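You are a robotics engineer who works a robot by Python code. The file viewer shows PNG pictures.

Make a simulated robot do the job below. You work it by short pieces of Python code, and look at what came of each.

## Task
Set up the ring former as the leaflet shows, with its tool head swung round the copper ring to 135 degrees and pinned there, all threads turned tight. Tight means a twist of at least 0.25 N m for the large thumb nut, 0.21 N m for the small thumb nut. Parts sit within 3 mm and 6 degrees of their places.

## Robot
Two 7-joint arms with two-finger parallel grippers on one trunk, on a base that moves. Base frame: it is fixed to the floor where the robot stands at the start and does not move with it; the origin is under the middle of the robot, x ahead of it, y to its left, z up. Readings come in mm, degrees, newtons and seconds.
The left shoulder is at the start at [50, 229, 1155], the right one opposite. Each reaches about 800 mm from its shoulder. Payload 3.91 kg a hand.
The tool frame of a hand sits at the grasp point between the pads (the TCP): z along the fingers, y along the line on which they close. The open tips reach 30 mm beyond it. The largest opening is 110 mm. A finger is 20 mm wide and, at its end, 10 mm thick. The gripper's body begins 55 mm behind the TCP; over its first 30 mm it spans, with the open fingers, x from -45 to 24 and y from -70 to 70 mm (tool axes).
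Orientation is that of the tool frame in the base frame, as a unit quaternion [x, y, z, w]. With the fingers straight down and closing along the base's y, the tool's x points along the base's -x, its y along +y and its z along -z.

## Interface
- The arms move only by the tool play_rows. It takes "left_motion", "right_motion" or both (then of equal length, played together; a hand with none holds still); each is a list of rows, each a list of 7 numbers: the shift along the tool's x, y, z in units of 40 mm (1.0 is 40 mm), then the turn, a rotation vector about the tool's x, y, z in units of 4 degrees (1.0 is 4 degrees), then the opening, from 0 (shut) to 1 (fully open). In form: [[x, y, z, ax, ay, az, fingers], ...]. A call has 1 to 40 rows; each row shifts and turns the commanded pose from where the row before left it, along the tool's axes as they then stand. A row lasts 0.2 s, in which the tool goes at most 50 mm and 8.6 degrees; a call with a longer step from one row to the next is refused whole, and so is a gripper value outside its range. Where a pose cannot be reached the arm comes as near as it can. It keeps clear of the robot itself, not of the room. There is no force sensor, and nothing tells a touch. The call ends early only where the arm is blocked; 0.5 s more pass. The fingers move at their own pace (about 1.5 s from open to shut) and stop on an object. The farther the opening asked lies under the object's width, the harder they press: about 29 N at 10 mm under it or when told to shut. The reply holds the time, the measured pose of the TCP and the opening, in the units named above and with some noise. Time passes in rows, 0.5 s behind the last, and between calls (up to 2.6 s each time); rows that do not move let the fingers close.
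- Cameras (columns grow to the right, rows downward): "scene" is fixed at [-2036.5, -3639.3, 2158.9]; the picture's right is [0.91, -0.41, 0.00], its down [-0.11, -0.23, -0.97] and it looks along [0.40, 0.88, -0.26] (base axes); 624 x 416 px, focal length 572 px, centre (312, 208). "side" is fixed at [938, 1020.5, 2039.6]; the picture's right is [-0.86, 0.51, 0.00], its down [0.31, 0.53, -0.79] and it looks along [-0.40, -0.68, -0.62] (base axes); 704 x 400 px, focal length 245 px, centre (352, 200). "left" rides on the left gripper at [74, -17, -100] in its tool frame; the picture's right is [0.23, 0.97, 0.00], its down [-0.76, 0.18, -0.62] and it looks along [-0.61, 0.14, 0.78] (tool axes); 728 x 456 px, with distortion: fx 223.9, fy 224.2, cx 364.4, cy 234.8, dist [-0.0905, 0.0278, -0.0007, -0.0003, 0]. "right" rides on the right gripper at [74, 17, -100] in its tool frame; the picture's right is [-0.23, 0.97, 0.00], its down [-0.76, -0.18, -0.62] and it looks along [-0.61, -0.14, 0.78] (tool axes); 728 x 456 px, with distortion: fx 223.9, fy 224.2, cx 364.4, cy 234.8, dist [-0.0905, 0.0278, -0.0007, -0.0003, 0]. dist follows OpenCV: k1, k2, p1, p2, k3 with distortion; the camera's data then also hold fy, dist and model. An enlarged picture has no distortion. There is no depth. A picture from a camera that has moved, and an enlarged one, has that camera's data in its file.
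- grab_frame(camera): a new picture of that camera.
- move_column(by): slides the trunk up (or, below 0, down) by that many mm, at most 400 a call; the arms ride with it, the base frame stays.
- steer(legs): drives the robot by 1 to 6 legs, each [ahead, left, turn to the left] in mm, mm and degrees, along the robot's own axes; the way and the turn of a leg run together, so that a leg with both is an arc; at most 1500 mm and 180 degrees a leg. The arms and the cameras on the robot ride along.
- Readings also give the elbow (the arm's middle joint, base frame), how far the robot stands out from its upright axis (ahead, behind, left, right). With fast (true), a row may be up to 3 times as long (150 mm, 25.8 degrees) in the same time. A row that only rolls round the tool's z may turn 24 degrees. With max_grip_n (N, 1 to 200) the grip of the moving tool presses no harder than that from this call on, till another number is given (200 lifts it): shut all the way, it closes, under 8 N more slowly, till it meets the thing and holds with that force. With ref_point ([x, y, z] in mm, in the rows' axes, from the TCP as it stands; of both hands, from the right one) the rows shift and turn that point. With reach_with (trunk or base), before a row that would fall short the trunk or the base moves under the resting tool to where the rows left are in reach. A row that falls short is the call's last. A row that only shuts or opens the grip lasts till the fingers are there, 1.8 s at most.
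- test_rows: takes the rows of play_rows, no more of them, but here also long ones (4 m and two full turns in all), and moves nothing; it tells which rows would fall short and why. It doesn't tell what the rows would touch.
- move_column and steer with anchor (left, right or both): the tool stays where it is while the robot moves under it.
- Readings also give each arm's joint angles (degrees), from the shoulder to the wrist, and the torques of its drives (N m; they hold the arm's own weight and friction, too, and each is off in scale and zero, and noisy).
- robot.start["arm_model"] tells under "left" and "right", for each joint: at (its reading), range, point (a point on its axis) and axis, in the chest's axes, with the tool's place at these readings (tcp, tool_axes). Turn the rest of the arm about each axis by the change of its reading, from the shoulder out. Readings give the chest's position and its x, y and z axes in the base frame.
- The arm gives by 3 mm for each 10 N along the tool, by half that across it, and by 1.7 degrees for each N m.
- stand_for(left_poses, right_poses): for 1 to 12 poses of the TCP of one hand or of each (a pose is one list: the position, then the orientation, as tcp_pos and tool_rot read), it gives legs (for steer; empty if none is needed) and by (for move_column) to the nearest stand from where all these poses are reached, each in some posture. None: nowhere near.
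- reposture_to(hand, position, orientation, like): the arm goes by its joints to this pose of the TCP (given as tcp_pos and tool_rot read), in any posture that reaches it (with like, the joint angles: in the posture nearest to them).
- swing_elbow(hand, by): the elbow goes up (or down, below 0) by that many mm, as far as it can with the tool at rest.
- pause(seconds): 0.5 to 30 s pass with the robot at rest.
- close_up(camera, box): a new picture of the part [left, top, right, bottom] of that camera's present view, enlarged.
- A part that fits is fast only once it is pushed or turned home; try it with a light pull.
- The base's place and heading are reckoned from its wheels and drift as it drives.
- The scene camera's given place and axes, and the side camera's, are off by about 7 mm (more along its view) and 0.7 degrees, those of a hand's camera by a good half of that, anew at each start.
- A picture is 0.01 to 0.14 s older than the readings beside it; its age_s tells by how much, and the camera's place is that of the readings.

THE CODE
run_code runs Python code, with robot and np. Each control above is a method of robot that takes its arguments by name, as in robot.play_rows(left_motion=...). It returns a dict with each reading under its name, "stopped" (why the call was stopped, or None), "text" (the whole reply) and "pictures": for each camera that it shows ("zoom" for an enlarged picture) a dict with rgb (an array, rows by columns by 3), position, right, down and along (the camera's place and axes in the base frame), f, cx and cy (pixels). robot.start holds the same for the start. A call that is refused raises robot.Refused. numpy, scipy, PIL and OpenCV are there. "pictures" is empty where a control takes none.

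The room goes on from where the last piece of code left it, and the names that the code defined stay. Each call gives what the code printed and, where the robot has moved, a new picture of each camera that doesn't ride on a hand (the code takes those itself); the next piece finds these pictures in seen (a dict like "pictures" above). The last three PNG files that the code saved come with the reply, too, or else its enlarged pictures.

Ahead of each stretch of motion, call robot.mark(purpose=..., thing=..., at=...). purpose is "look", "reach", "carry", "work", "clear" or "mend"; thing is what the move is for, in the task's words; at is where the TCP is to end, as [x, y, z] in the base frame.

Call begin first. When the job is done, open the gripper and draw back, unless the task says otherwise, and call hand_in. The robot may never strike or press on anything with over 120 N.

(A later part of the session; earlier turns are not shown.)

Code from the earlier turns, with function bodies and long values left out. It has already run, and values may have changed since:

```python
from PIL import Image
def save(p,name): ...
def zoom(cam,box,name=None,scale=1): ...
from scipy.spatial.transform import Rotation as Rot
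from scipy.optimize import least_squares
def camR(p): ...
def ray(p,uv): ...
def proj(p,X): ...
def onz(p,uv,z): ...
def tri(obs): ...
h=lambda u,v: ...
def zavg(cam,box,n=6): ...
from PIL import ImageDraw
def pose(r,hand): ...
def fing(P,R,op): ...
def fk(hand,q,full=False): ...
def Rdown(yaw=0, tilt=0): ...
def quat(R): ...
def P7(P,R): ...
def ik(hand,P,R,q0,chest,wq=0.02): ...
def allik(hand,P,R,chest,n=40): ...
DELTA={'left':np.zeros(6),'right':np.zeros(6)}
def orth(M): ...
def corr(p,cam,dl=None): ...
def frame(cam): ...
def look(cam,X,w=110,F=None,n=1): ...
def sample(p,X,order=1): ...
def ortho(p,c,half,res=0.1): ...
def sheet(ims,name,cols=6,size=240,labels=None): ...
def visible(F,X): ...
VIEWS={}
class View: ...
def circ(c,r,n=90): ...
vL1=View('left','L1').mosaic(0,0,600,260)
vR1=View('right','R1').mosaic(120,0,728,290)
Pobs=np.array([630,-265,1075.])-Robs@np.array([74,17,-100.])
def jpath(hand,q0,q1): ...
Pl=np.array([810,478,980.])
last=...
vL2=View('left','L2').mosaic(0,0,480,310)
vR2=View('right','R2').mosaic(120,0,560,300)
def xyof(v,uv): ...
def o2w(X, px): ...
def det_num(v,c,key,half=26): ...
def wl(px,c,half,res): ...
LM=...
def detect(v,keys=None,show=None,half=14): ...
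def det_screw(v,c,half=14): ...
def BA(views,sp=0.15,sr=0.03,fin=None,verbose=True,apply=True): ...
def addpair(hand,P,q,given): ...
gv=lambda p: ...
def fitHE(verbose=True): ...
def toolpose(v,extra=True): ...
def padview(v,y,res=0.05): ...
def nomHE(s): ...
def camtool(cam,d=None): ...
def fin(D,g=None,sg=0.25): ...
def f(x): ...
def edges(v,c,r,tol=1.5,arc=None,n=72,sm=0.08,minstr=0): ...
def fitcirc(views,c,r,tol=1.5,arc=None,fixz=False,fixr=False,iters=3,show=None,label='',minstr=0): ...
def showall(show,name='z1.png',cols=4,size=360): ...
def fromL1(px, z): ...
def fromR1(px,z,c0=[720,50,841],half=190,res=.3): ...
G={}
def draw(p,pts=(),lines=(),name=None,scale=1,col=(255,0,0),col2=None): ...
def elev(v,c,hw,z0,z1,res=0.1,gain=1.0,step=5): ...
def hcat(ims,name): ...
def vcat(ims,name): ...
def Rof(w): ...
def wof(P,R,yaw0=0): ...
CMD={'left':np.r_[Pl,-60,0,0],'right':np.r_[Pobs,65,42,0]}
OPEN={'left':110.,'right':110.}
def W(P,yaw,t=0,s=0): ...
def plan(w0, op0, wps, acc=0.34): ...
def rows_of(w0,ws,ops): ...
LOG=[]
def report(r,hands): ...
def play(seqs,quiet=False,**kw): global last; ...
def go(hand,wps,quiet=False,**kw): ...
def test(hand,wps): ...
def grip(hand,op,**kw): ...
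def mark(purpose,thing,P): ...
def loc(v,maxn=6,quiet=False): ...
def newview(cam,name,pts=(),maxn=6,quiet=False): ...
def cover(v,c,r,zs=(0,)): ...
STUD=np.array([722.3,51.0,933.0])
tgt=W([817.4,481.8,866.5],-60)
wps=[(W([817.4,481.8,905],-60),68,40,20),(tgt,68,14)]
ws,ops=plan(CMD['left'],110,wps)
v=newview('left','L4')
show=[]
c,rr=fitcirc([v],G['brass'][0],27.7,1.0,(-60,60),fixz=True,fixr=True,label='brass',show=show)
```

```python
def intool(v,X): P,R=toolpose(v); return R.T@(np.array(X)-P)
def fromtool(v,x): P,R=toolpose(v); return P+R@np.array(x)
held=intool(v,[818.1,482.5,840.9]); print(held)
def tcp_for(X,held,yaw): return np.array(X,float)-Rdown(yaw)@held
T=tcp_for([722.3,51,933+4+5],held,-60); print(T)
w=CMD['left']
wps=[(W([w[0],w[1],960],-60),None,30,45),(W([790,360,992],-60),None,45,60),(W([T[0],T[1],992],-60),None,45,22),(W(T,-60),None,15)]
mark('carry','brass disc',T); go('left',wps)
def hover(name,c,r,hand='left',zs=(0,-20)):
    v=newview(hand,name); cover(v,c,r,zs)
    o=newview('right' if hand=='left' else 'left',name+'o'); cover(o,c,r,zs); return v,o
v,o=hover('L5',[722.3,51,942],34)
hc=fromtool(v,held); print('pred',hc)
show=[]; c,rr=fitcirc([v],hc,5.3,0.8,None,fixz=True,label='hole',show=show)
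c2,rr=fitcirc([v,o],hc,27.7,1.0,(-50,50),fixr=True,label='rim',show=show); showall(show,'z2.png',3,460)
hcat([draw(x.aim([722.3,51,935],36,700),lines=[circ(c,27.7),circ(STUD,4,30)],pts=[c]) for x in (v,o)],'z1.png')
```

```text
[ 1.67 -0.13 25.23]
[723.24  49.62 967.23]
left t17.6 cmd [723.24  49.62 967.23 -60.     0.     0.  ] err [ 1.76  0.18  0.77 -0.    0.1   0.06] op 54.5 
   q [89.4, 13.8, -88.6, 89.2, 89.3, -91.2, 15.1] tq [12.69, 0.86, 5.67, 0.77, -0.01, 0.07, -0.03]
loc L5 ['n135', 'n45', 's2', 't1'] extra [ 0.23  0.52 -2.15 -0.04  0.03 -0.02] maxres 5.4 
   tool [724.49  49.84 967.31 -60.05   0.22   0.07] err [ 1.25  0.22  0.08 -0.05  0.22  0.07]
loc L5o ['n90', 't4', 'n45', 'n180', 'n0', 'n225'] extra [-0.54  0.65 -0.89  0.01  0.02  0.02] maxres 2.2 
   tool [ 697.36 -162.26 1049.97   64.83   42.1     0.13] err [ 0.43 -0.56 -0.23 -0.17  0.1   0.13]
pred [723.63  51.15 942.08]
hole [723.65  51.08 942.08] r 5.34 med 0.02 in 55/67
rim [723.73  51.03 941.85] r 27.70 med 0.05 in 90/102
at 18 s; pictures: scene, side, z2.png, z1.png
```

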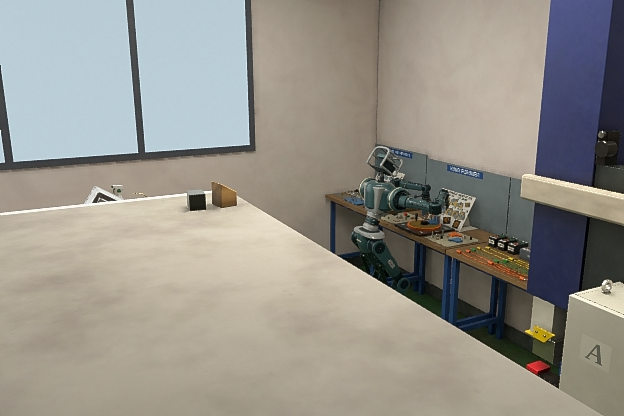

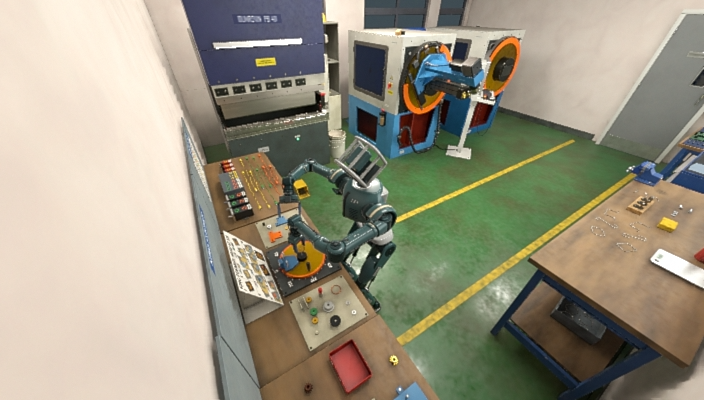

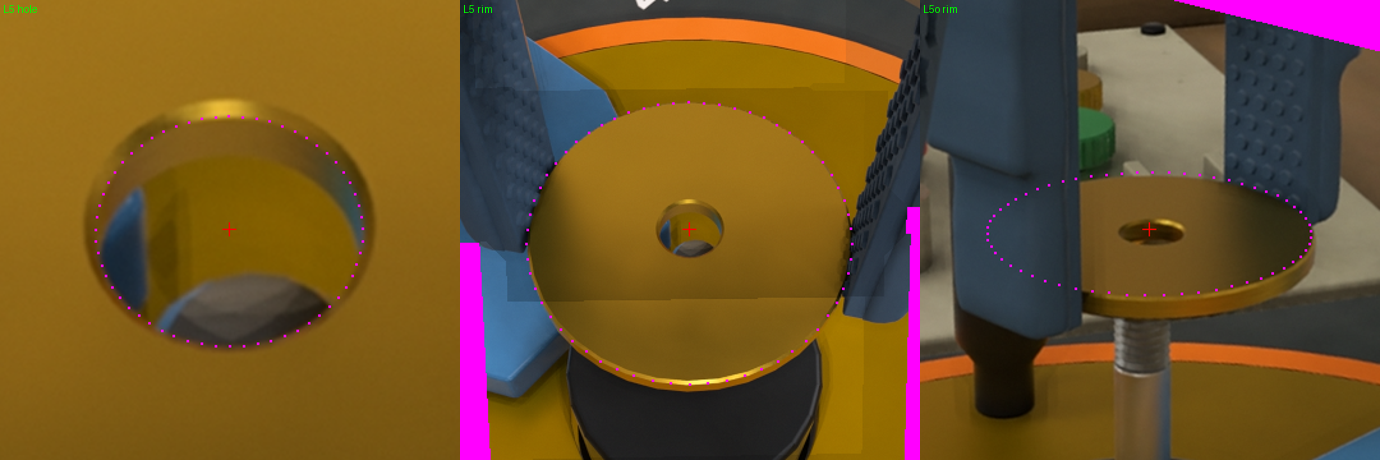

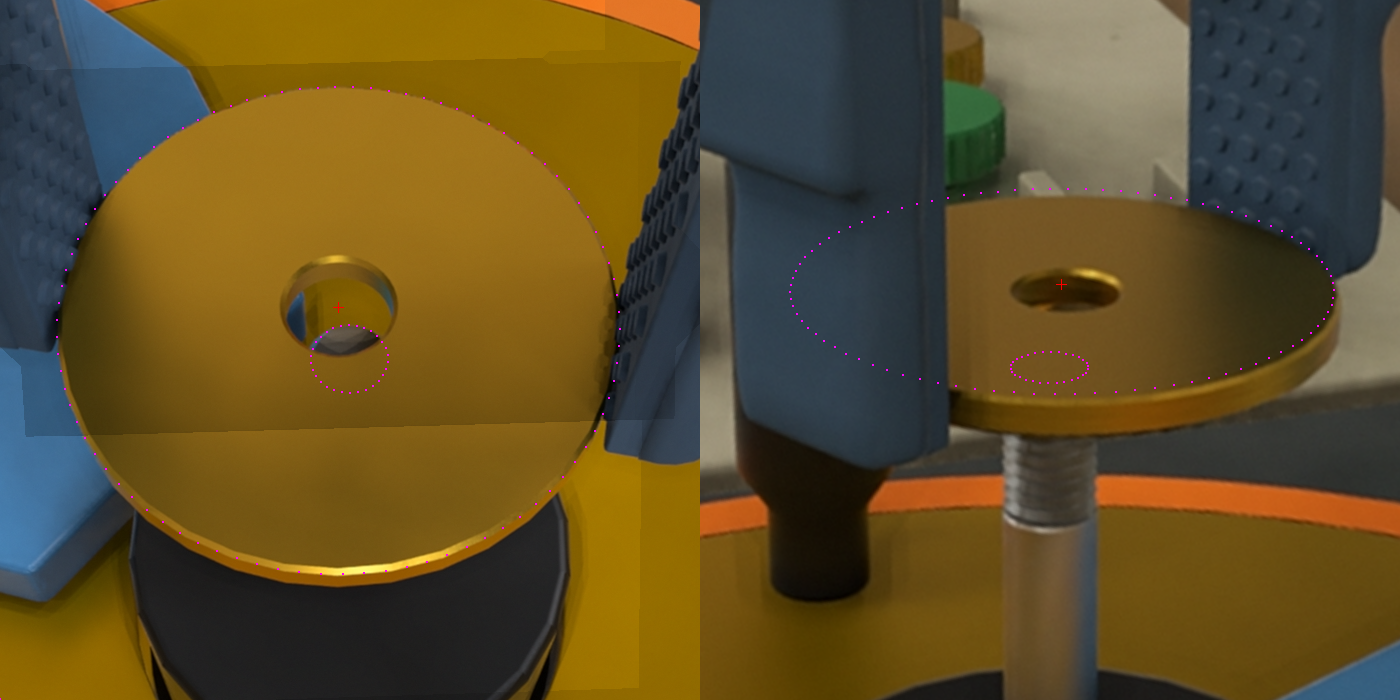

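```python
def loc(v,maxn=7,quiet=False,grab=True):
    F=v.full(); cand=[]
    for k,X in LM.items():
        c=camR(F)@(X-F['position'])
        if c[2]<20 or np.hypot(c[0],c[1])/c[2]>2.2: continue
        u,w=proj(F,X)[0]
        if 10<u<718 and 10<w<(262+(u-364)*(0.14 if v.cam=='left' else -0.14))+12 and (F['position'][2]-X[2])/np.linalg.norm(c)>0.3: cand.append((np.linalg.norm(c),k))
    for _,k in sorted(cand):
        if len(v.obs)>=maxn or not grab: break
        v.add(LM[k],108); detect(v,[k],half=10)
    def res(e):
        o,C=v.pose(None,e); r=[]
        for k,xy in v.obs.items():
            c=(LM[k]-o)@C; d=np.r_[xy,1]; r+=list(np.cross(c,d/np.linalg.norm(d))/(0.04+0.0002*np.linalg.norm(c)))
        return np.r_[r,e[:3]/0.9,e[3:]/0.05]
    s=least_squares(res,np.zeros(6),loss='soft_l1'); v.extra=s.x
    if not hasattr(v,'cmd'): v.cmd=CMD[v.cam].copy()
    P,R=toolpose(v); v.w=wof(P,R,v.cmd[3])
    if not quiet: print('loc',v.name,list(v.obs),'extra',s.x,'maxres %.1f'%(np.abs(s.fun[:-6]).max() if v.obs else 0),'\n   tool',v.w,'err',v.w-v.cmd)
    return v
BA([x for x in VIEWS.values() if len(x.obs)>=2],sp=0.8,sr=0.05,fin=fin); print(fin(DELTA,sg=1)); print(camtool('left')[0],camtool('right')[0])
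for n in ('L3','L4','L5','L5o'): loc(VIEWS[n],grab=False)
show=[]
G['stud']=fitcirc([vL1,vR1,vR2],STUD,4,1.0,(-110,110),show=show,label='stud')
G['hub']=fitcirc([vL1,vR1,vR2],G['hub'][0],29.4,1,(-100,100),label='hub')
G['table']=fitcirc([vL1,vR1,vR2],G['table'][0],124.7,1,None,label='table')
hc=fromtool(v,held); print(hc)
c,rr=fitcirc([v,o],hc+[0.3,-.3,-.5],5.4,0.7,(100,260),fixr=True,label='hole',show=show)
c2,rr=fitcirc([v,o],hc+[0.3,-.3,-.5],27.7,1.2,[(-80,80),(-80,10)],label='rim',show=show); showall(show)
```

```text
cost 8.445469176163984 D {'left': array([ 1.24,  0.33,  3.64, -0.28,  0.02,  0.19]), 'right': array([ 1.8 ,  0.94, -0.04,  0.26,  0.01, -0.07])} z [828.11 839.4 ]
sd [0.21 0.2  0.34 0.06 0.06 0.06 0.24 0.18 0.34 0.04 0.07 0.05 0.59 0.58]
rms 0.04259053284912145 [('R2', 'n0', 0.14), ('L1', 's2', 0.06), ('L1', 's3', 0.06), ('L2', 't1', 0.06), ('R2', 'n180', 0.06), ('L1', 't4', 0.05), ('L1', 'n45', 0.05), ('L1', 'n0', 0.05)]
L1 [-0.18  0.39  0.08 -0.02 -0.02 -0.01]
R1 [-0.48 -0.57  0.21  0.01 -0.01  0.02]
L2 [-0.08 -0.29 -0.1   0.02  0.01  0.03]
R2 [ 0.16 -0.67  0.96 -0.01 -0.02 -0.05]
L5 [ 0.15  0.34 -2.   -0.01  0.01 -0.02]
L5o [-0.48  0.2  -0.43  0.01  0.02  0.01]
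[-0.08 -0.09 -0.05  0.03 -0.04  0.   -0.05  0.01  0.02  0.08  0.11 -0.01 -0.   -0.01 -0.   -0.04  0.05 -0.01  0.13 -0.08 -0.06 -0.01 -0.03 -0.01]
[ 71.52 -14.92 -97.36] [  72.59   18.29 -100.62]
loc L3 ['s3'] extra [-0.64 -0.62  0.13  0.   -0.   -0.  ] maxres 0.0 
   tool [818.76 481.32 866.   -60.13   0.19   0.16] err [ 1.36 -0.48 -0.5  -0.13  0.19  0.16]
loc L4 ['s3'] extra [-0.67 -0.57  0.15  0.   -0.   -0.  ] maxres 0.0 
   tool [818.77 481.28 865.92 -60.14   0.18   0.17] err [ 1.37 -0.52 -0.58 -0.14  0.18  0.17]
loc L5 ['n135', 'n45', 's2', 't1'] extra [ 0.16  0.33 -2.01 -0.01  0.01 -0.02] maxres 0.2 
   tool [724.34  49.83 967.06 -60.06   0.21   0.05] err [ 1.09  0.21 -0.17 -0.06  0.21  0.05]
loc L5o ['n90', 't4', 'n45', 'n180', 'n0', 'n225'] extra [-0.5   0.21 -0.43  0.02  0.02  0.01] maxres 0.3 
   tool [ 697.48 -161.88 1049.47   64.83   42.09    0.13] err [ 0.55 -0.18 -0.74 -0.17  0.09  0.13]
stud [722.04  51.03 932.83] r 4.01 med 0.06 in 199/216
hub [721.94  51.08 881.8 ] r 29.32 med 0.11 in 125/185
table [722.1   51.04 857.07] r 124.69 med 0.05 in 136/153
[723.46  51.15 941.82]
hole [723.79  50.79 941.16] r 5.40 med 0.06 in 105/138
rim [723.95  50.65 941.33] r 27.42 med 0.07 in 99/136
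at 18 s; pictures: z1.png
```

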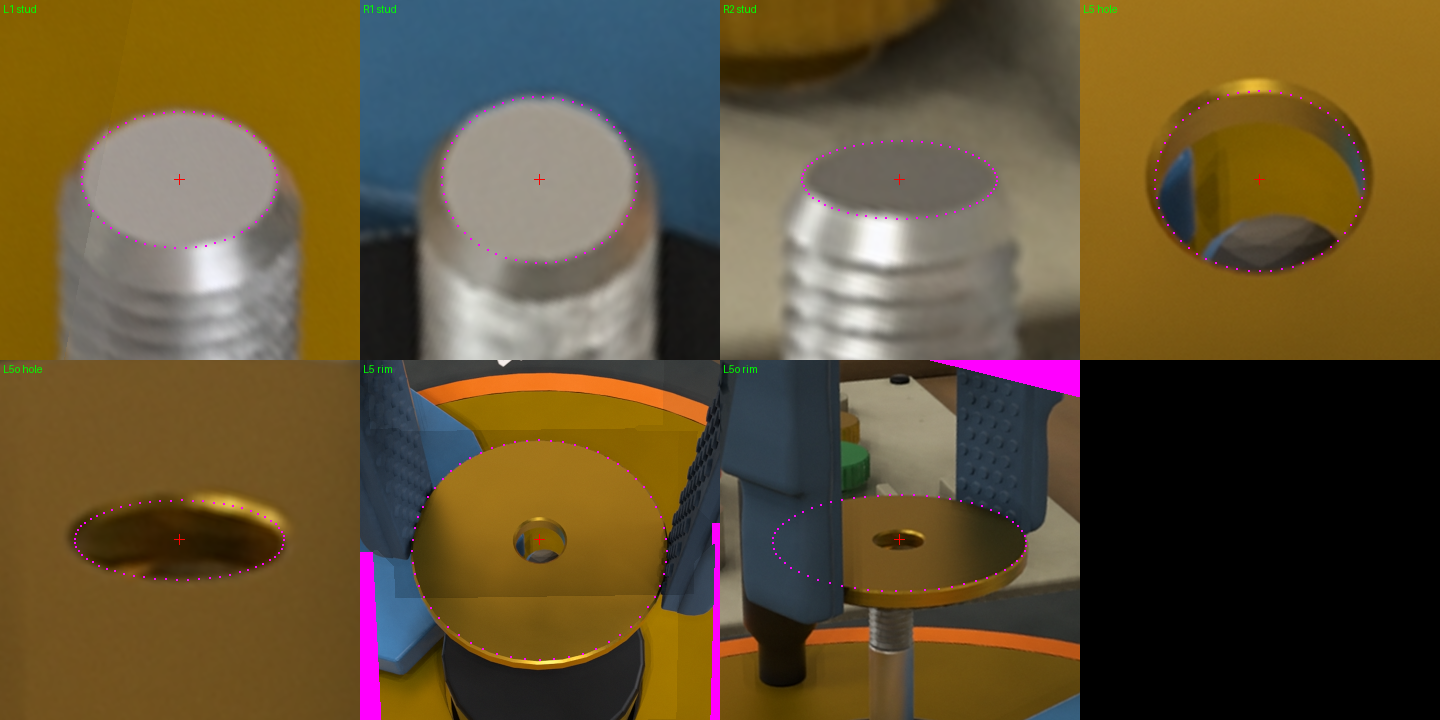

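```python
STUD=np.array([722.05,51.04,932.85])
w=CMD['left'].copy(); w[:2]+=STUD[:2]-np.array([723.85,50.75])
mark('carry','brass disc',[w[0],w[1],912.5])
go('left',[(w+[0,0,-1.5,0,0,0],None,2,1),(w+[0,0,-14,0,0,0],None,4)])
v,o=hover('L6',[722.3,51,928],30,zs=(0,))
print(fromtool(v,held))
hcat([draw(x.aim([722.05,51,928],36,700),lines=[circ(STUD,4,30)]) for x in (v,o)],'z1.png')
```

```text
left t18.9 cmd [721.44  49.91 953.23 -60.     0.     0.  ] err [ 0.76  1.29  0.57 -0.    0.1   0.06] op 54.5 
   q [88.0, 14.0, -89.4, 89.8, 88.0, -90.1, 15.5] tq [12.74, 0.63, 5.95, 1.17, 0.05, 0.06, 0.02]
loc L6 ['n135', 's2', 't1'] extra [ 0.99  0.58 -0.94 -0.01  0.02 -0.03] maxres 0.5 
   tool [722.    50.35 953.12 -60.07   0.16   0.06] err [ 0.56  0.44 -0.11 -0.07  0.16  0.06]
loc L6o ['n90', 't4', 'n45', 'n180', 'n0', 'n225'] extra [-0.47  0.22 -0.43  0.01  0.02  0.01] maxres 0.4 
   tool [ 697.55 -161.86 1049.4    64.84   42.1     0.13] err [ 0.62 -0.16 -0.8  -0.16  0.1   0.13]
[721.12  51.68 927.89]
at 19 s; pictures: scene, side, z1.png
```

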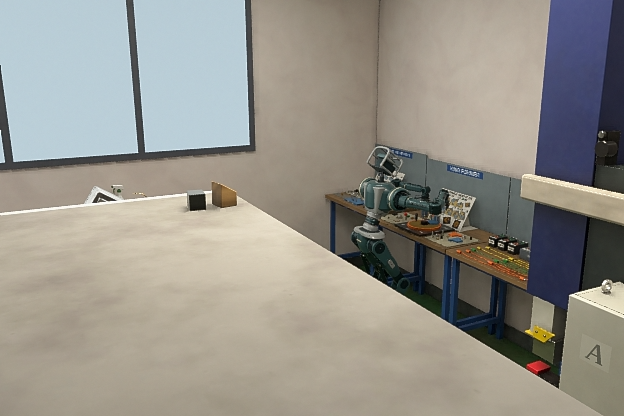

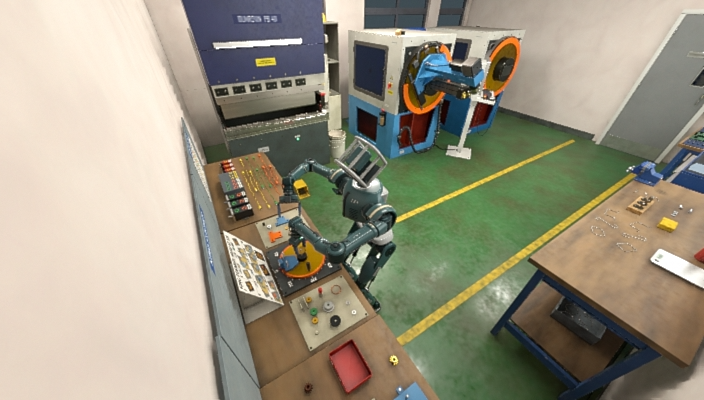

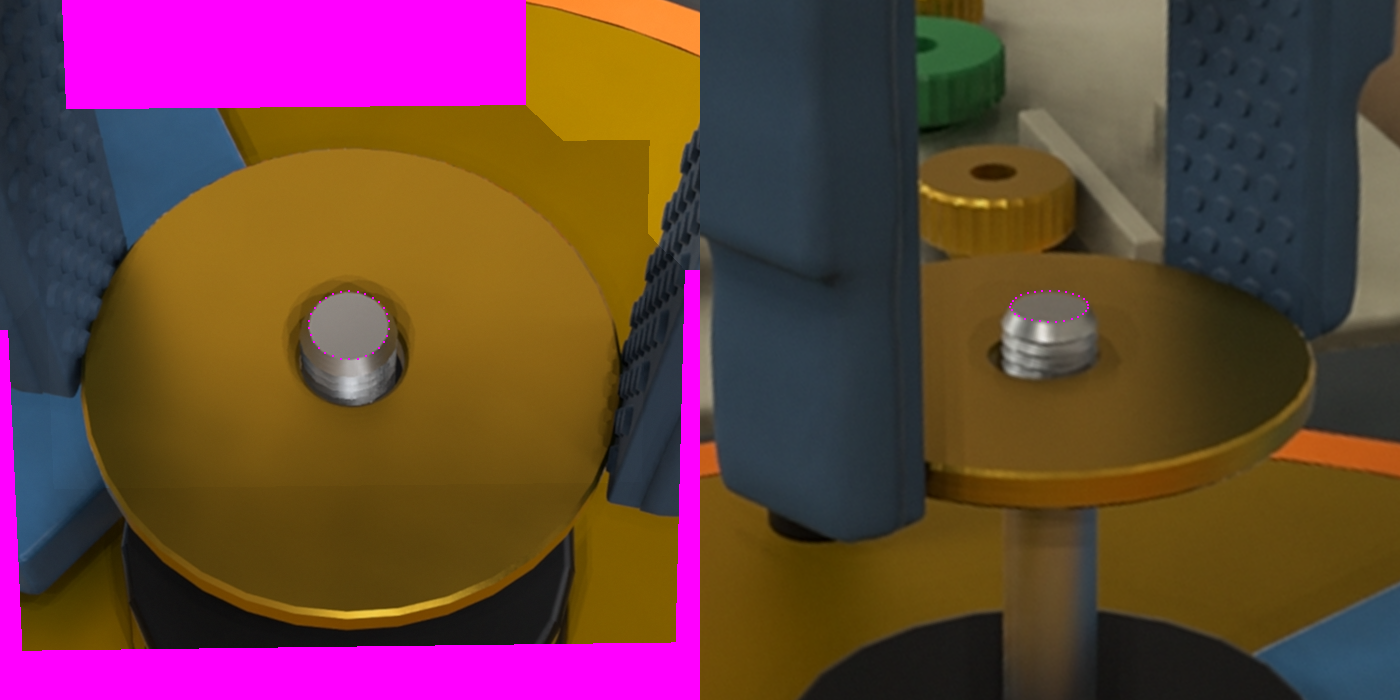

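```python
def refit(n,views,r,arc=None,tol=0.8):
    G[n]=fitcirc(views,G[n][0],r,tol,arc,label=n); return G[n][0]
refit('mand',[vL1,vL2,vR1],5.4,(100,260)); G['mandtop']=fitcirc([vL1,vL2,vR1],G['mand'][0]+[0,0,.4],20,0.8,None,label='mandtop')
refit('black',[vL1,vL2,vR1],26.8,(-80,80)); refit('green',[vL1,vL2,vR1],5.3); refit('nutA',[vL1,vL2,vR1],4.3); refit('nutB',[vL1,vL2,vR1],4.3)
w=CMD['left'].copy(); w[:3]=[w[0]+0.4,w[1]-0.2,912.6]
go('left',[(w,None,12)])
grip('left',66)
ERRT=np.array([1.2,-0.2,-0.4])
M=G['mandtop'][0]; T=np.r_[M[:2],867]-ERRT
mark('reach','mandrel',T)
go('left',[(W([w[0],w[1],995],-60),None,35,25),(W([T[0],T[1]-70,985],-60),60,45,60),(W([T[0],T[1],930],-60),None,40,30),(W(T,-60),None,18)])
v=newview('left','L7'); cover(v,M,34,(0,-15))
o=newview('right','L7o'); cover(o,[722,51,886],34,(0,45))
c,_=fitcirc([v],M,20,1.0,None,fixz=True,label='mand'); print(intool(v,c))
hcat([draw(v.aim(M,45,700),lines=[circ(M,20)]),draw(o.aim([722,51,900],45,700),lines=[circ([722.05,51.04,885.9],27.7)])],'z1.png')
```

```text
mand [714.28 394.44 850.93] r 5.74 med 0.05 in 197/216
mandtop [714.25 394.4  851.  ] r 19.94 med 0.04 in 202/207
black [718.33 480.27 844.5 ] r 26.80 med 0.03 in 206/216
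green [790.78 384.21 842.98] r 5.31 med 0.03 in 209/216
nutA [787.74 311.61 843.03] r 4.32 med 0.05 in 216/216
nutB [802.88 429.82 843.  ] r 4.34 med 0.05 in 200/216
left t20.0 cmd [721.84  49.71 912.6  -60.     0.     0.  ] err [ 1.46 -1.01  0.1  -0.    0.06 -0.1 ] op 54.5 
   q [84.1, 13.7, -91.6, 88.8, 84.3, -86.8, 15.1] tq [11.84, -0.29, 5.36, 0.76, 0.0, 0.15, -0.04]
left t20.6 cmd [721.84  49.71 912.6  -60.     0.     0.  ] err [ 1.46 -1.11  0.   -0.    0.06 -0.1 ] op 66.4 
   q [84.1, 13.7, -91.6, 88.8, 84.3, -86.8, 15.1] tq [12.71, 0.09, 5.43, 1.33, 0.02, 0.03, 0.03]
left t24.2 cmd [713.05 394.6  867.4  -60.     0.     0.  ] err [ 0.45  1.3   0.3  -0.    0.1   0.06] op 59.3 
   q [75.8, 65.5, -90.0, 100.9, 81.6, -78.3, -24.0] tq [8.92, 2.18, 5.34, 1.98, -0.06, 0.08, 0.02]
loc L7 ['s1', 's3'] extra [ 0.88 -0.91 -0.44  0.01  0.02 -0.01] maxres 0.1 
   tool [712.92 395.92 867.43 -60.08   0.19   0.04] err [-0.12  1.32  0.03 -0.08  0.19  0.04]
loc L7o ['n90', 't4', 'n45', 'n180', 'n0', 'n225'] extra [-0.52  0.2  -0.34  0.02  0.02  0.01] maxres 0.9 
   tool [ 697.53 -161.82 1049.46   64.84   42.1     0.12] err [ 0.6  -0.11 -0.74 -0.16  0.1   0.12]
mand [714.19 394.26 851.  ] r 19.91 med 0.03 in 70/70
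[-2.02  0.26 16.43]
at 24 s; pictures: scene, side, z1.png
```

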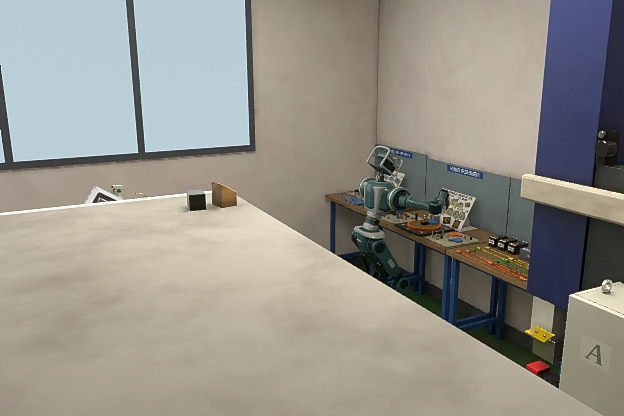

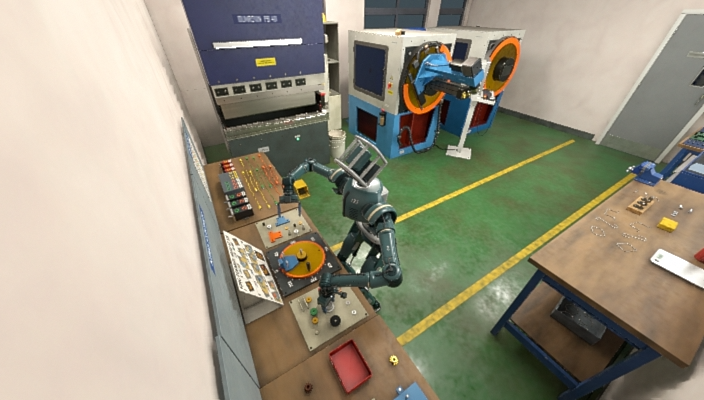

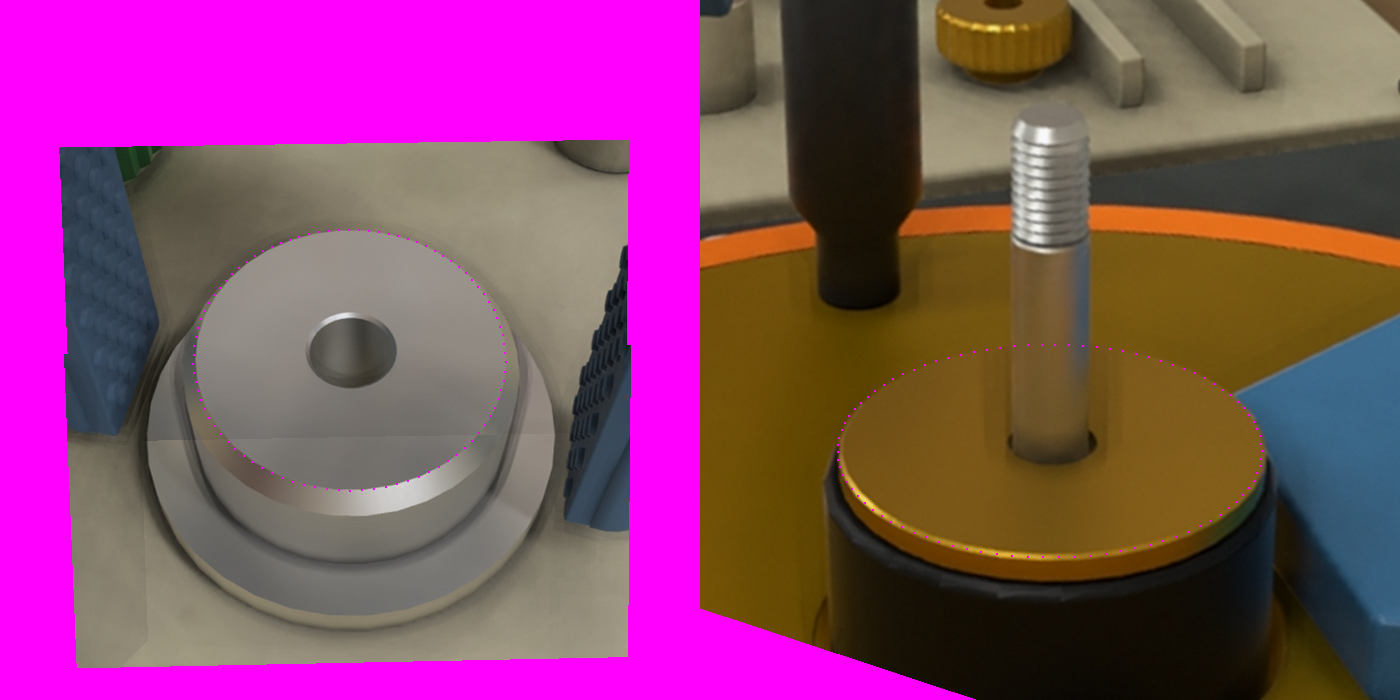

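```python
grip('left',0,max_grip_n=25)
v=newview('left','L8',quiet=True); cover(v,M,24)
c,_=fitcirc([v],M,20,1.0,None,fixz=True,label='mand'); held=intool(v,c); print(held)
ERRS=np.array([0.9,0.1,-0.1])
T=tcp_for([STUD[0],STUD[1],933+24+4],held,-60)-ERRS; w=CMD['left']
mark('carry','mandrel',T)
go('left',[(W([w[0],w[1],965],-60),None,30,45),(W([w[0],w[1]-110,1003],-60),None,45,60),(W([T[0],T[1],1003],-60),None,45,22),(W(T,-60),None,12)])
v,o=hover('L9',[722.3,51,961],30,zs=(0,-35))
hc=fromtool(v,held); print('pred',hc)
show=[]; c,rr=fitcirc([v,o],hc,20,1.0,None,fixr=True,label='top',show=show)
hcat([draw(x.aim([722.05,51,945],36,700),lines=[circ(c,20),circ(c-[0,0,24],29),circ(STUD,4,30)],pts=[c]) for x in (v,o)],'z1.png')
```

```text
left t25.2 cmd [713.05 394.6  867.4  -60.     0.     0.  ] err [ 0.45  1.2   0.3  -0.    0.1   0.06] op 43.1 
   q [75.8, 65.5, -90.0, 101.0, 81.6, -78.3, -24.0] tq [9.18, 2.23, 5.59, 1.6, 0.13, 0.09, -0.02]
mand [713.94 394.12 851.  ] r 19.91 med 0.03 in 66/68
[-1.86  0.02 16.44]
left t28.7 cmd [720.2   52.54 977.54 -60.     0.     0.  ] err [ 0.1  -0.14 -0.04 -0.    0.1   0.06] op 43.1 
   q [89.6, 14.7, -87.5, 90.7, 89.5, -92.4, 15.7] tq [13.87, 0.36, 6.62, 1.01, 0.09, 0.0, -0.02]
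loc L9 ['n135', 'n45', 's2', 't1'] extra [-0.    0.09 -0.45  0.01  0.   -0.1 ] maxres 0.4 
   tool [720.4   53.7  977.23 -60.1    0.16   0.06] err [ 0.2   1.16 -0.31 -0.1   0.16  0.06]
loc L9o ['n90', 't4', 'n45', 'n180', 'n0', 'n225'] extra [-0.46  0.21 -0.3   0.01  0.02  0.  ] maxres 0.4 
   tool [ 697.62 -161.86 1049.38   64.83   42.11    0.12] err [ 0.69 -0.16 -0.82 -0.17  0.11  0.12]
pred [721.39  52.07 960.79]
top [721.43  52.01 960.73] r 20.00 med 0.07 in 83/105
at 29 s; pictures: scene, side, z1.png
```

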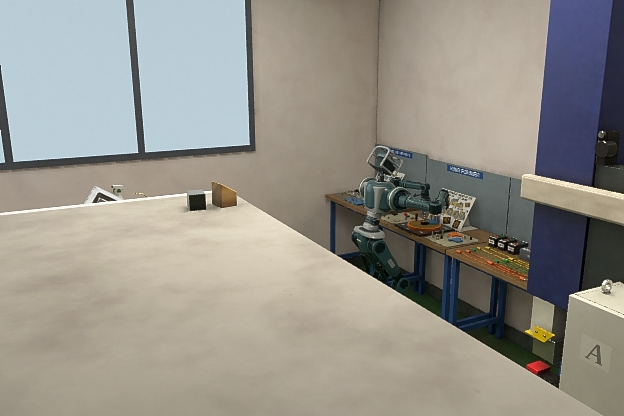

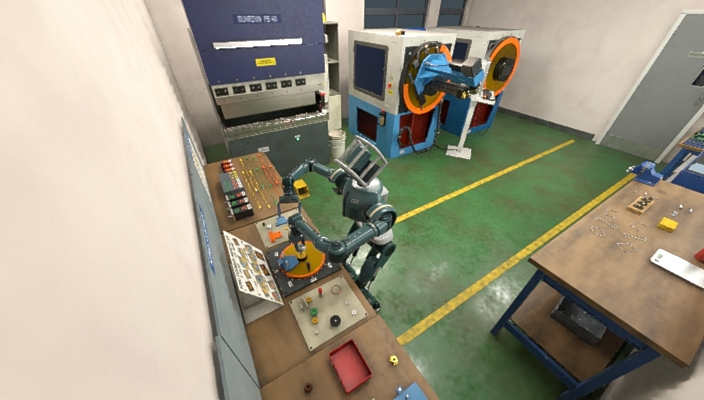

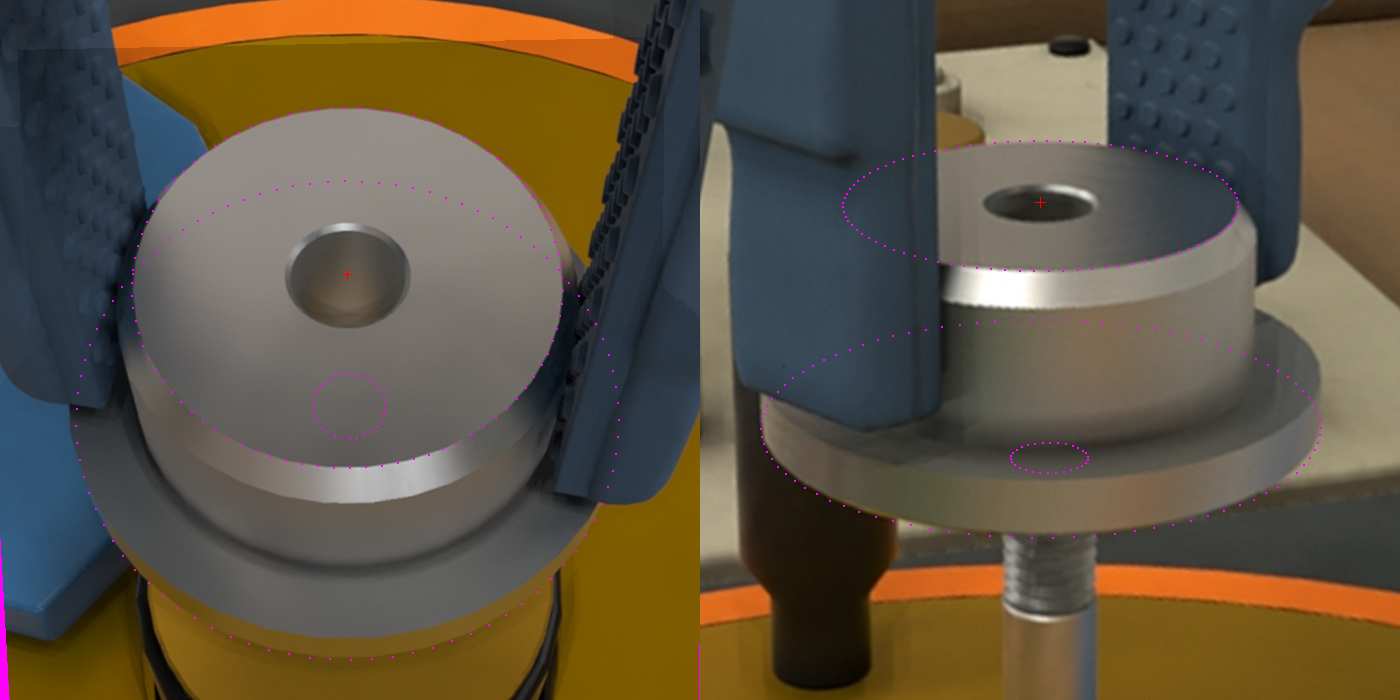

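```python
w=CMD['left'].copy(); w[:2]+=(STUD[:2]-c[:2])*0.9
mark('carry','mandrel',[w[0],w[1],w[2]-50.8])
go('left',[(w+[0,0,-1.2,0,0,0],None,2,1),(w+[0,0,-10,0,0,0],None,4,0),(w+[0,0,-50.8,0,0,0],None,11)])
v,o=hover('L10',[722.3,51,910],30,zs=(0,-22))
hc=fromtool(v,held); print('pred',hc)
c,rr=fitcirc([v,o],hc,20,1.0,None,fixr=True,label='top')
hcat([draw(x.aim([722.05,51,905],36,700),lines=[circ(c,20),circ(STUD,4,30)],pts=[c]) for x in (v,o)],'z1.png')
G['ring']=fitcirc([vL1,vL2,vR1],fromL1((850,903),829.6),27.5,1.5,(-100,100),label='ring out')
G['ringi']=fitcirc([vL1,vL2,vR1],G['ring'][0],22.7,1.0,(80,280),label='ring in')
hcat([elev(vR2,G['ring'][0],35,815,850),draw(vL1.aim(G['ring'][0],35,700),lines=[circ(*G['ring']),circ(*G['ringi'])])],'z2.png')
```

```text
left t30.6 cmd [720.76  51.67 926.74 -60.     0.     0.  ] err [ 0.34  0.43  0.86 -0.16  0.1   0.06] op 43.1 
   q [85.5, 14.3, -91.3, 89.8, 85.6, -87.5, 15.4] tq [13.01, 0.33, 6.53, 1.14, -0.05, 0.19, 0.1]
loc L10 ['n135', 's2', 't1'] extra [ 1.15  0.09  0.16 -0.01 -0.04  0.05] maxres 0.5 
   tool [721.27  52.17 927.35 -60.12   0.09   0.03] err [ 0.51  0.5   0.6  -0.12  0.09  0.03]
loc L10o ['n90', 't4', 'n45', 'n180', 'n0', 'n225'] extra [-0.35  0.32 -0.3   0.02  0.03 -0.  ] maxres 0.9 
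   tool [ 697.45 -161.68 1049.59   64.84   42.1     0.11] err [ 0.52  0.02 -0.61 -0.16  0.1   0.11]
pred [722.24  50.55 910.91]
top [722.16  50.64 910.97] r 20.00 med 0.07 in 74/105
ring out [635.93 324.87 830.27] r 27.77 med 0.07 in 178/211
ring in [636.   324.89 830.02] r 23.05 med 0.07 in 167/204
at 31 s; pictures: scene, side, z1.png, z2.png
```

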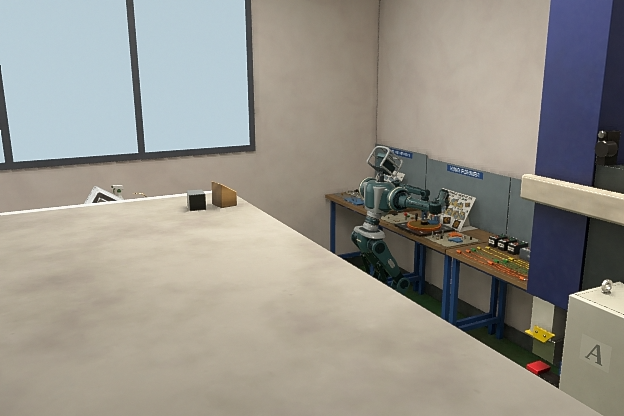

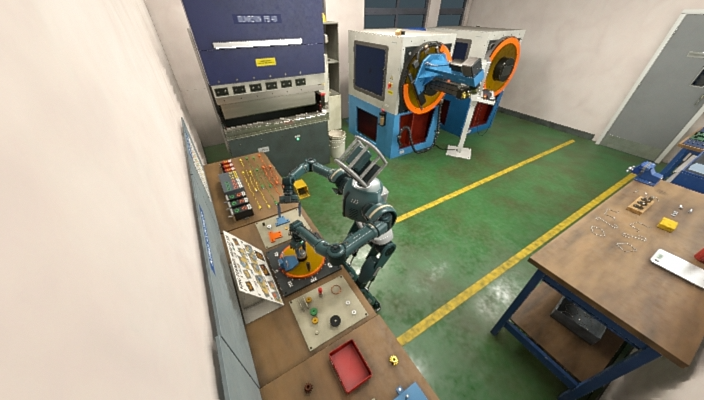

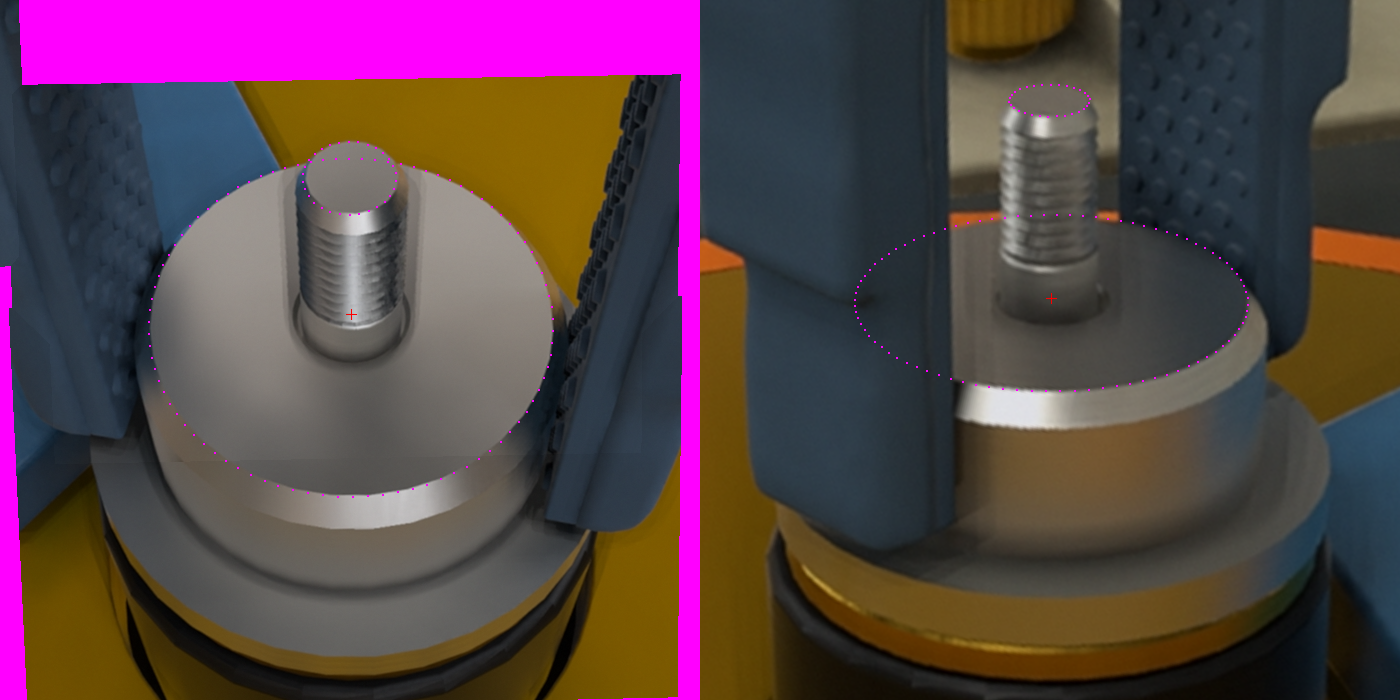

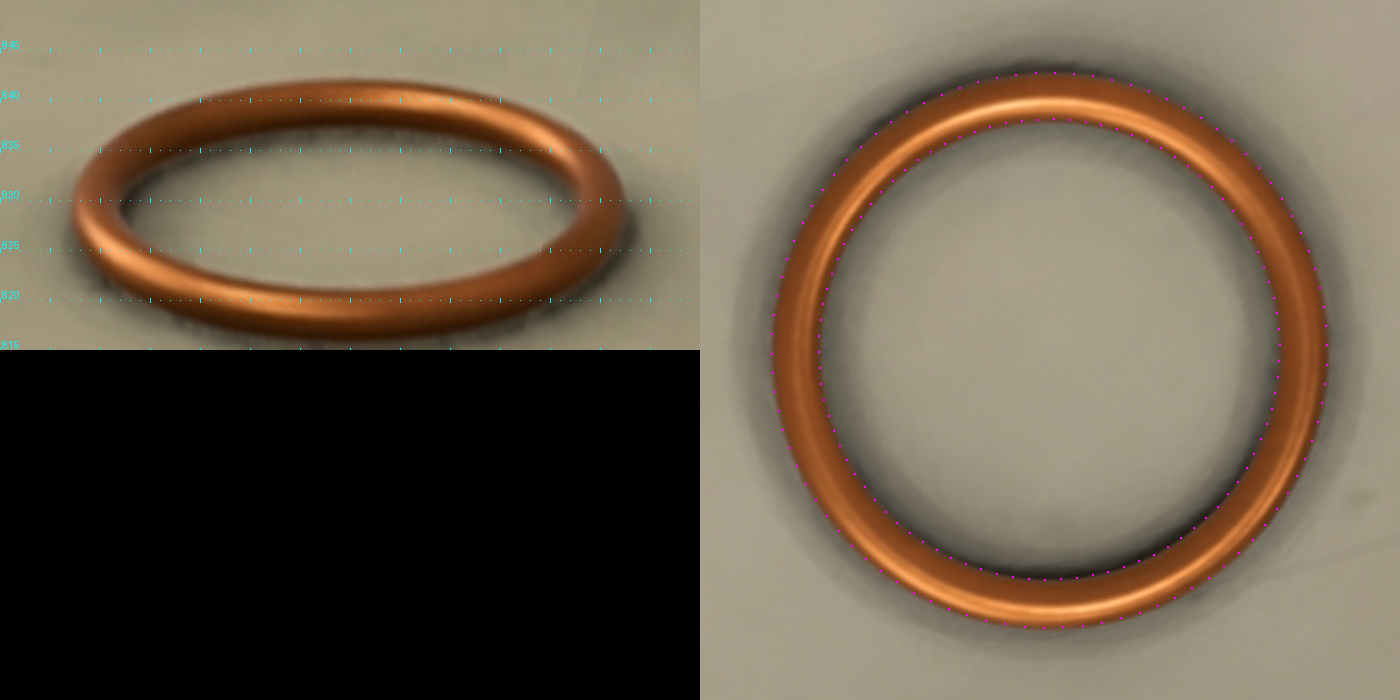

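```python
w=CMD['left'].copy()
mark('clear','mandrel',w); grip('left',56)
RG=np.array([635.95,324.9,829.3]); T=np.r_[RG[:2],857.6]-[0.2,0.8,0]
mark('reach','copper ring',T)
go('left',[(W([w[0],w[1],992],-60),None,35,25),(W([T[0]+15,T[1]-60,985],-60),68,45,60),(W([T[0],T[1],925],-60),None,40,30),(W(T+[0,0,10],-60),None,20,0),(W(T,-60),None,7)])
v=newview('left','L11'); cover(v,RG,40)
o=newview('right','L11o'); cover(o,[722,51,886],34,(0,45)); cover(o,RG,45,(0,15))
c,_=fitcirc([v],RG+[0,0,0.8],27.7,1.0,(-70,70),fixz=True,fixr=True,label='ring'); print(intool(v,c))
c2,_=fitcirc([o],[722.05,51.04,910.3],20,1.0,None,fixr=True,label='mandrel top')
hcat([draw(v.aim(RG,45,700),lines=[circ(RG,27.7)]),draw(o.aim([722,51,900],45,700),lines=[circ([722.05,51.04,909.9],20)])],'z1.png')
draw(o.aim(RG+[0,0,5],50,1000),name='z2.png')
```

```text
left t31.6 cmd [720.76  51.67 926.74 -60.     0.     0.  ] err [ 1.04 -0.37  0.96 -0.    0.2   0.11] op 56.2 
   q [85.5, 14.2, -91.3, 89.5, 85.6, -87.5, 15.2] tq [12.51, 0.12, 5.57, 1.25, 0.04, 0.0, 0.05]
left t35.1 cmd [635.75 324.1  857.6  -60.     0.     0.  ] err [-0.45  1.4   1.7  -0.26  0.    0.  ] op 68.3 
   q [73.4, 66.6, -93.0, 121.0, 74.7, -77.8, -4.1] tq [6.75, 2.2, 4.02, 1.89, -0.29, -0.04, 0.11]
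loc L11 ['s1'] extra [ 0.05  1.09  0.14 -0.01  0.   -0.  ] maxres 0.1 
   tool [635.89 323.95 858.29 -60.07   0.15   0.09] err [ 0.14 -0.15  0.69 -0.07  0.15  0.09]
loc L11o ['n90', 't4', 'n45', 'n180', 'n0', 'n225'] extra [-0.52  0.22 -0.35  0.02  0.02  0.  ] maxres 0.6 
   tool [ 697.34 -162.01 1049.53   64.85   42.12    0.1 ] err [ 0.41 -0.31 -0.67 -0.15  0.12  0.1 ]
ring [636.43 324.62 830.1 ] r 27.70 med 0.03 in 60/71
[ 0.39  0.77 28.19]
mandrel top [722.8   52.07 909.73] r 20.00 med 0.04 in 49/56
at 35 s; pictures: scene, side, z1.png, z2.png
```

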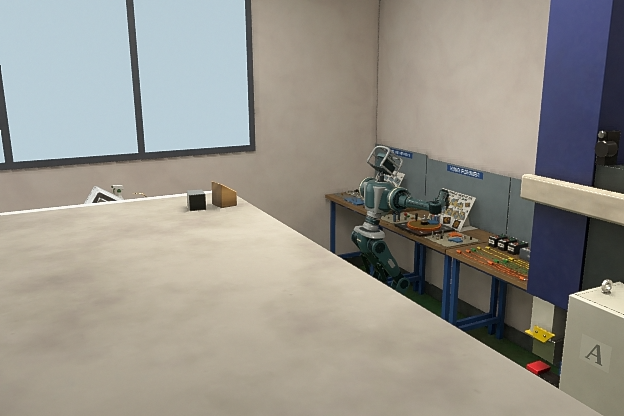

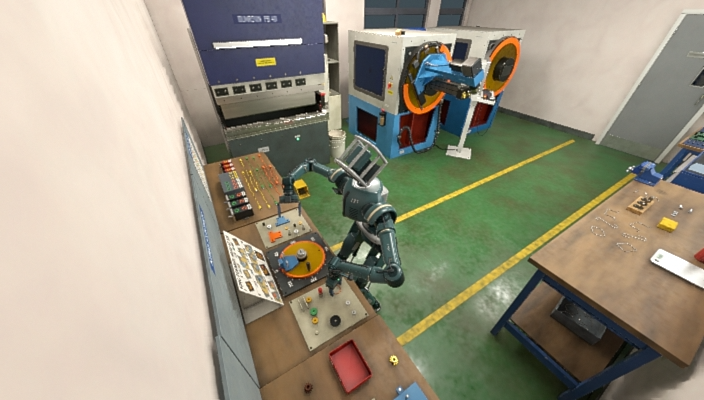

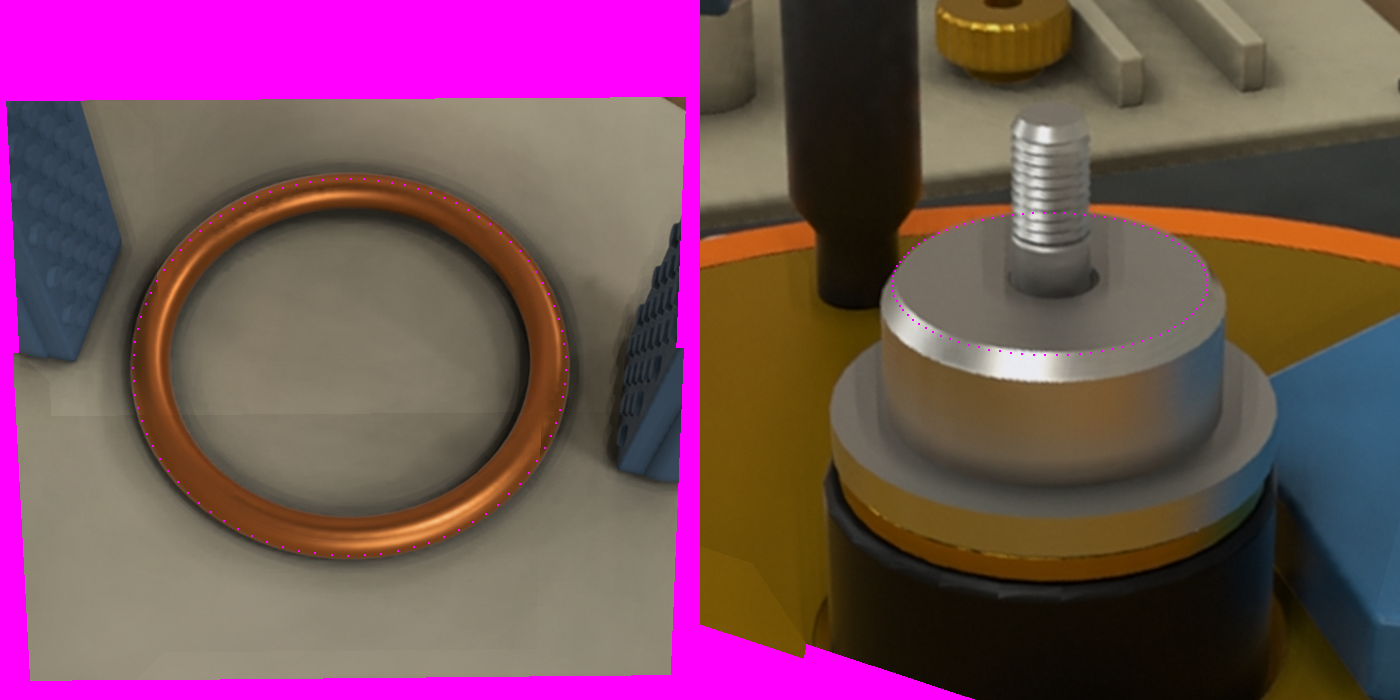

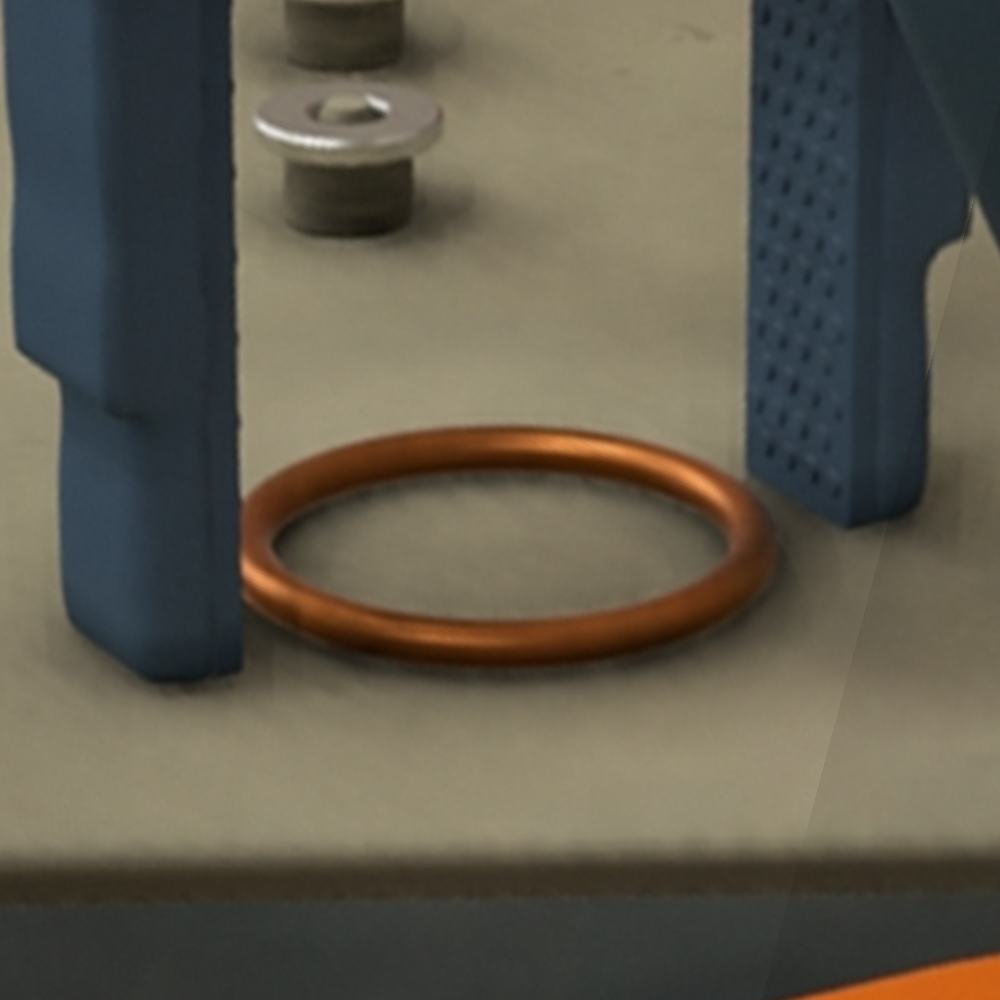

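```python
pa=o.aim(RG+[0,0,5],50,1000)
P,R=toolpose(v)
for sx,sy,px in [(-1,1,(850,527)),(1,1,(749,470)),(-1,-1,(241,671))]:
    X=P+R@np.array([sx*9.58,sy*(34.15+0.5),30]); oo,d=ray(pa,px); t=((X-oo)[:2]@d[:2])/(d[:2]@d[:2]); print(X,oo+t*d)
```

```text
[670.77 332.89 828.37] [671.6  332.83 827.92]
[661.21 349.49 828.32] [662.13 349.44 827.5 ]
[610.71 298.31 828.26] [610.66 298.31 827.47]
at 35 s; pictures: none, as the robot has not moved
```

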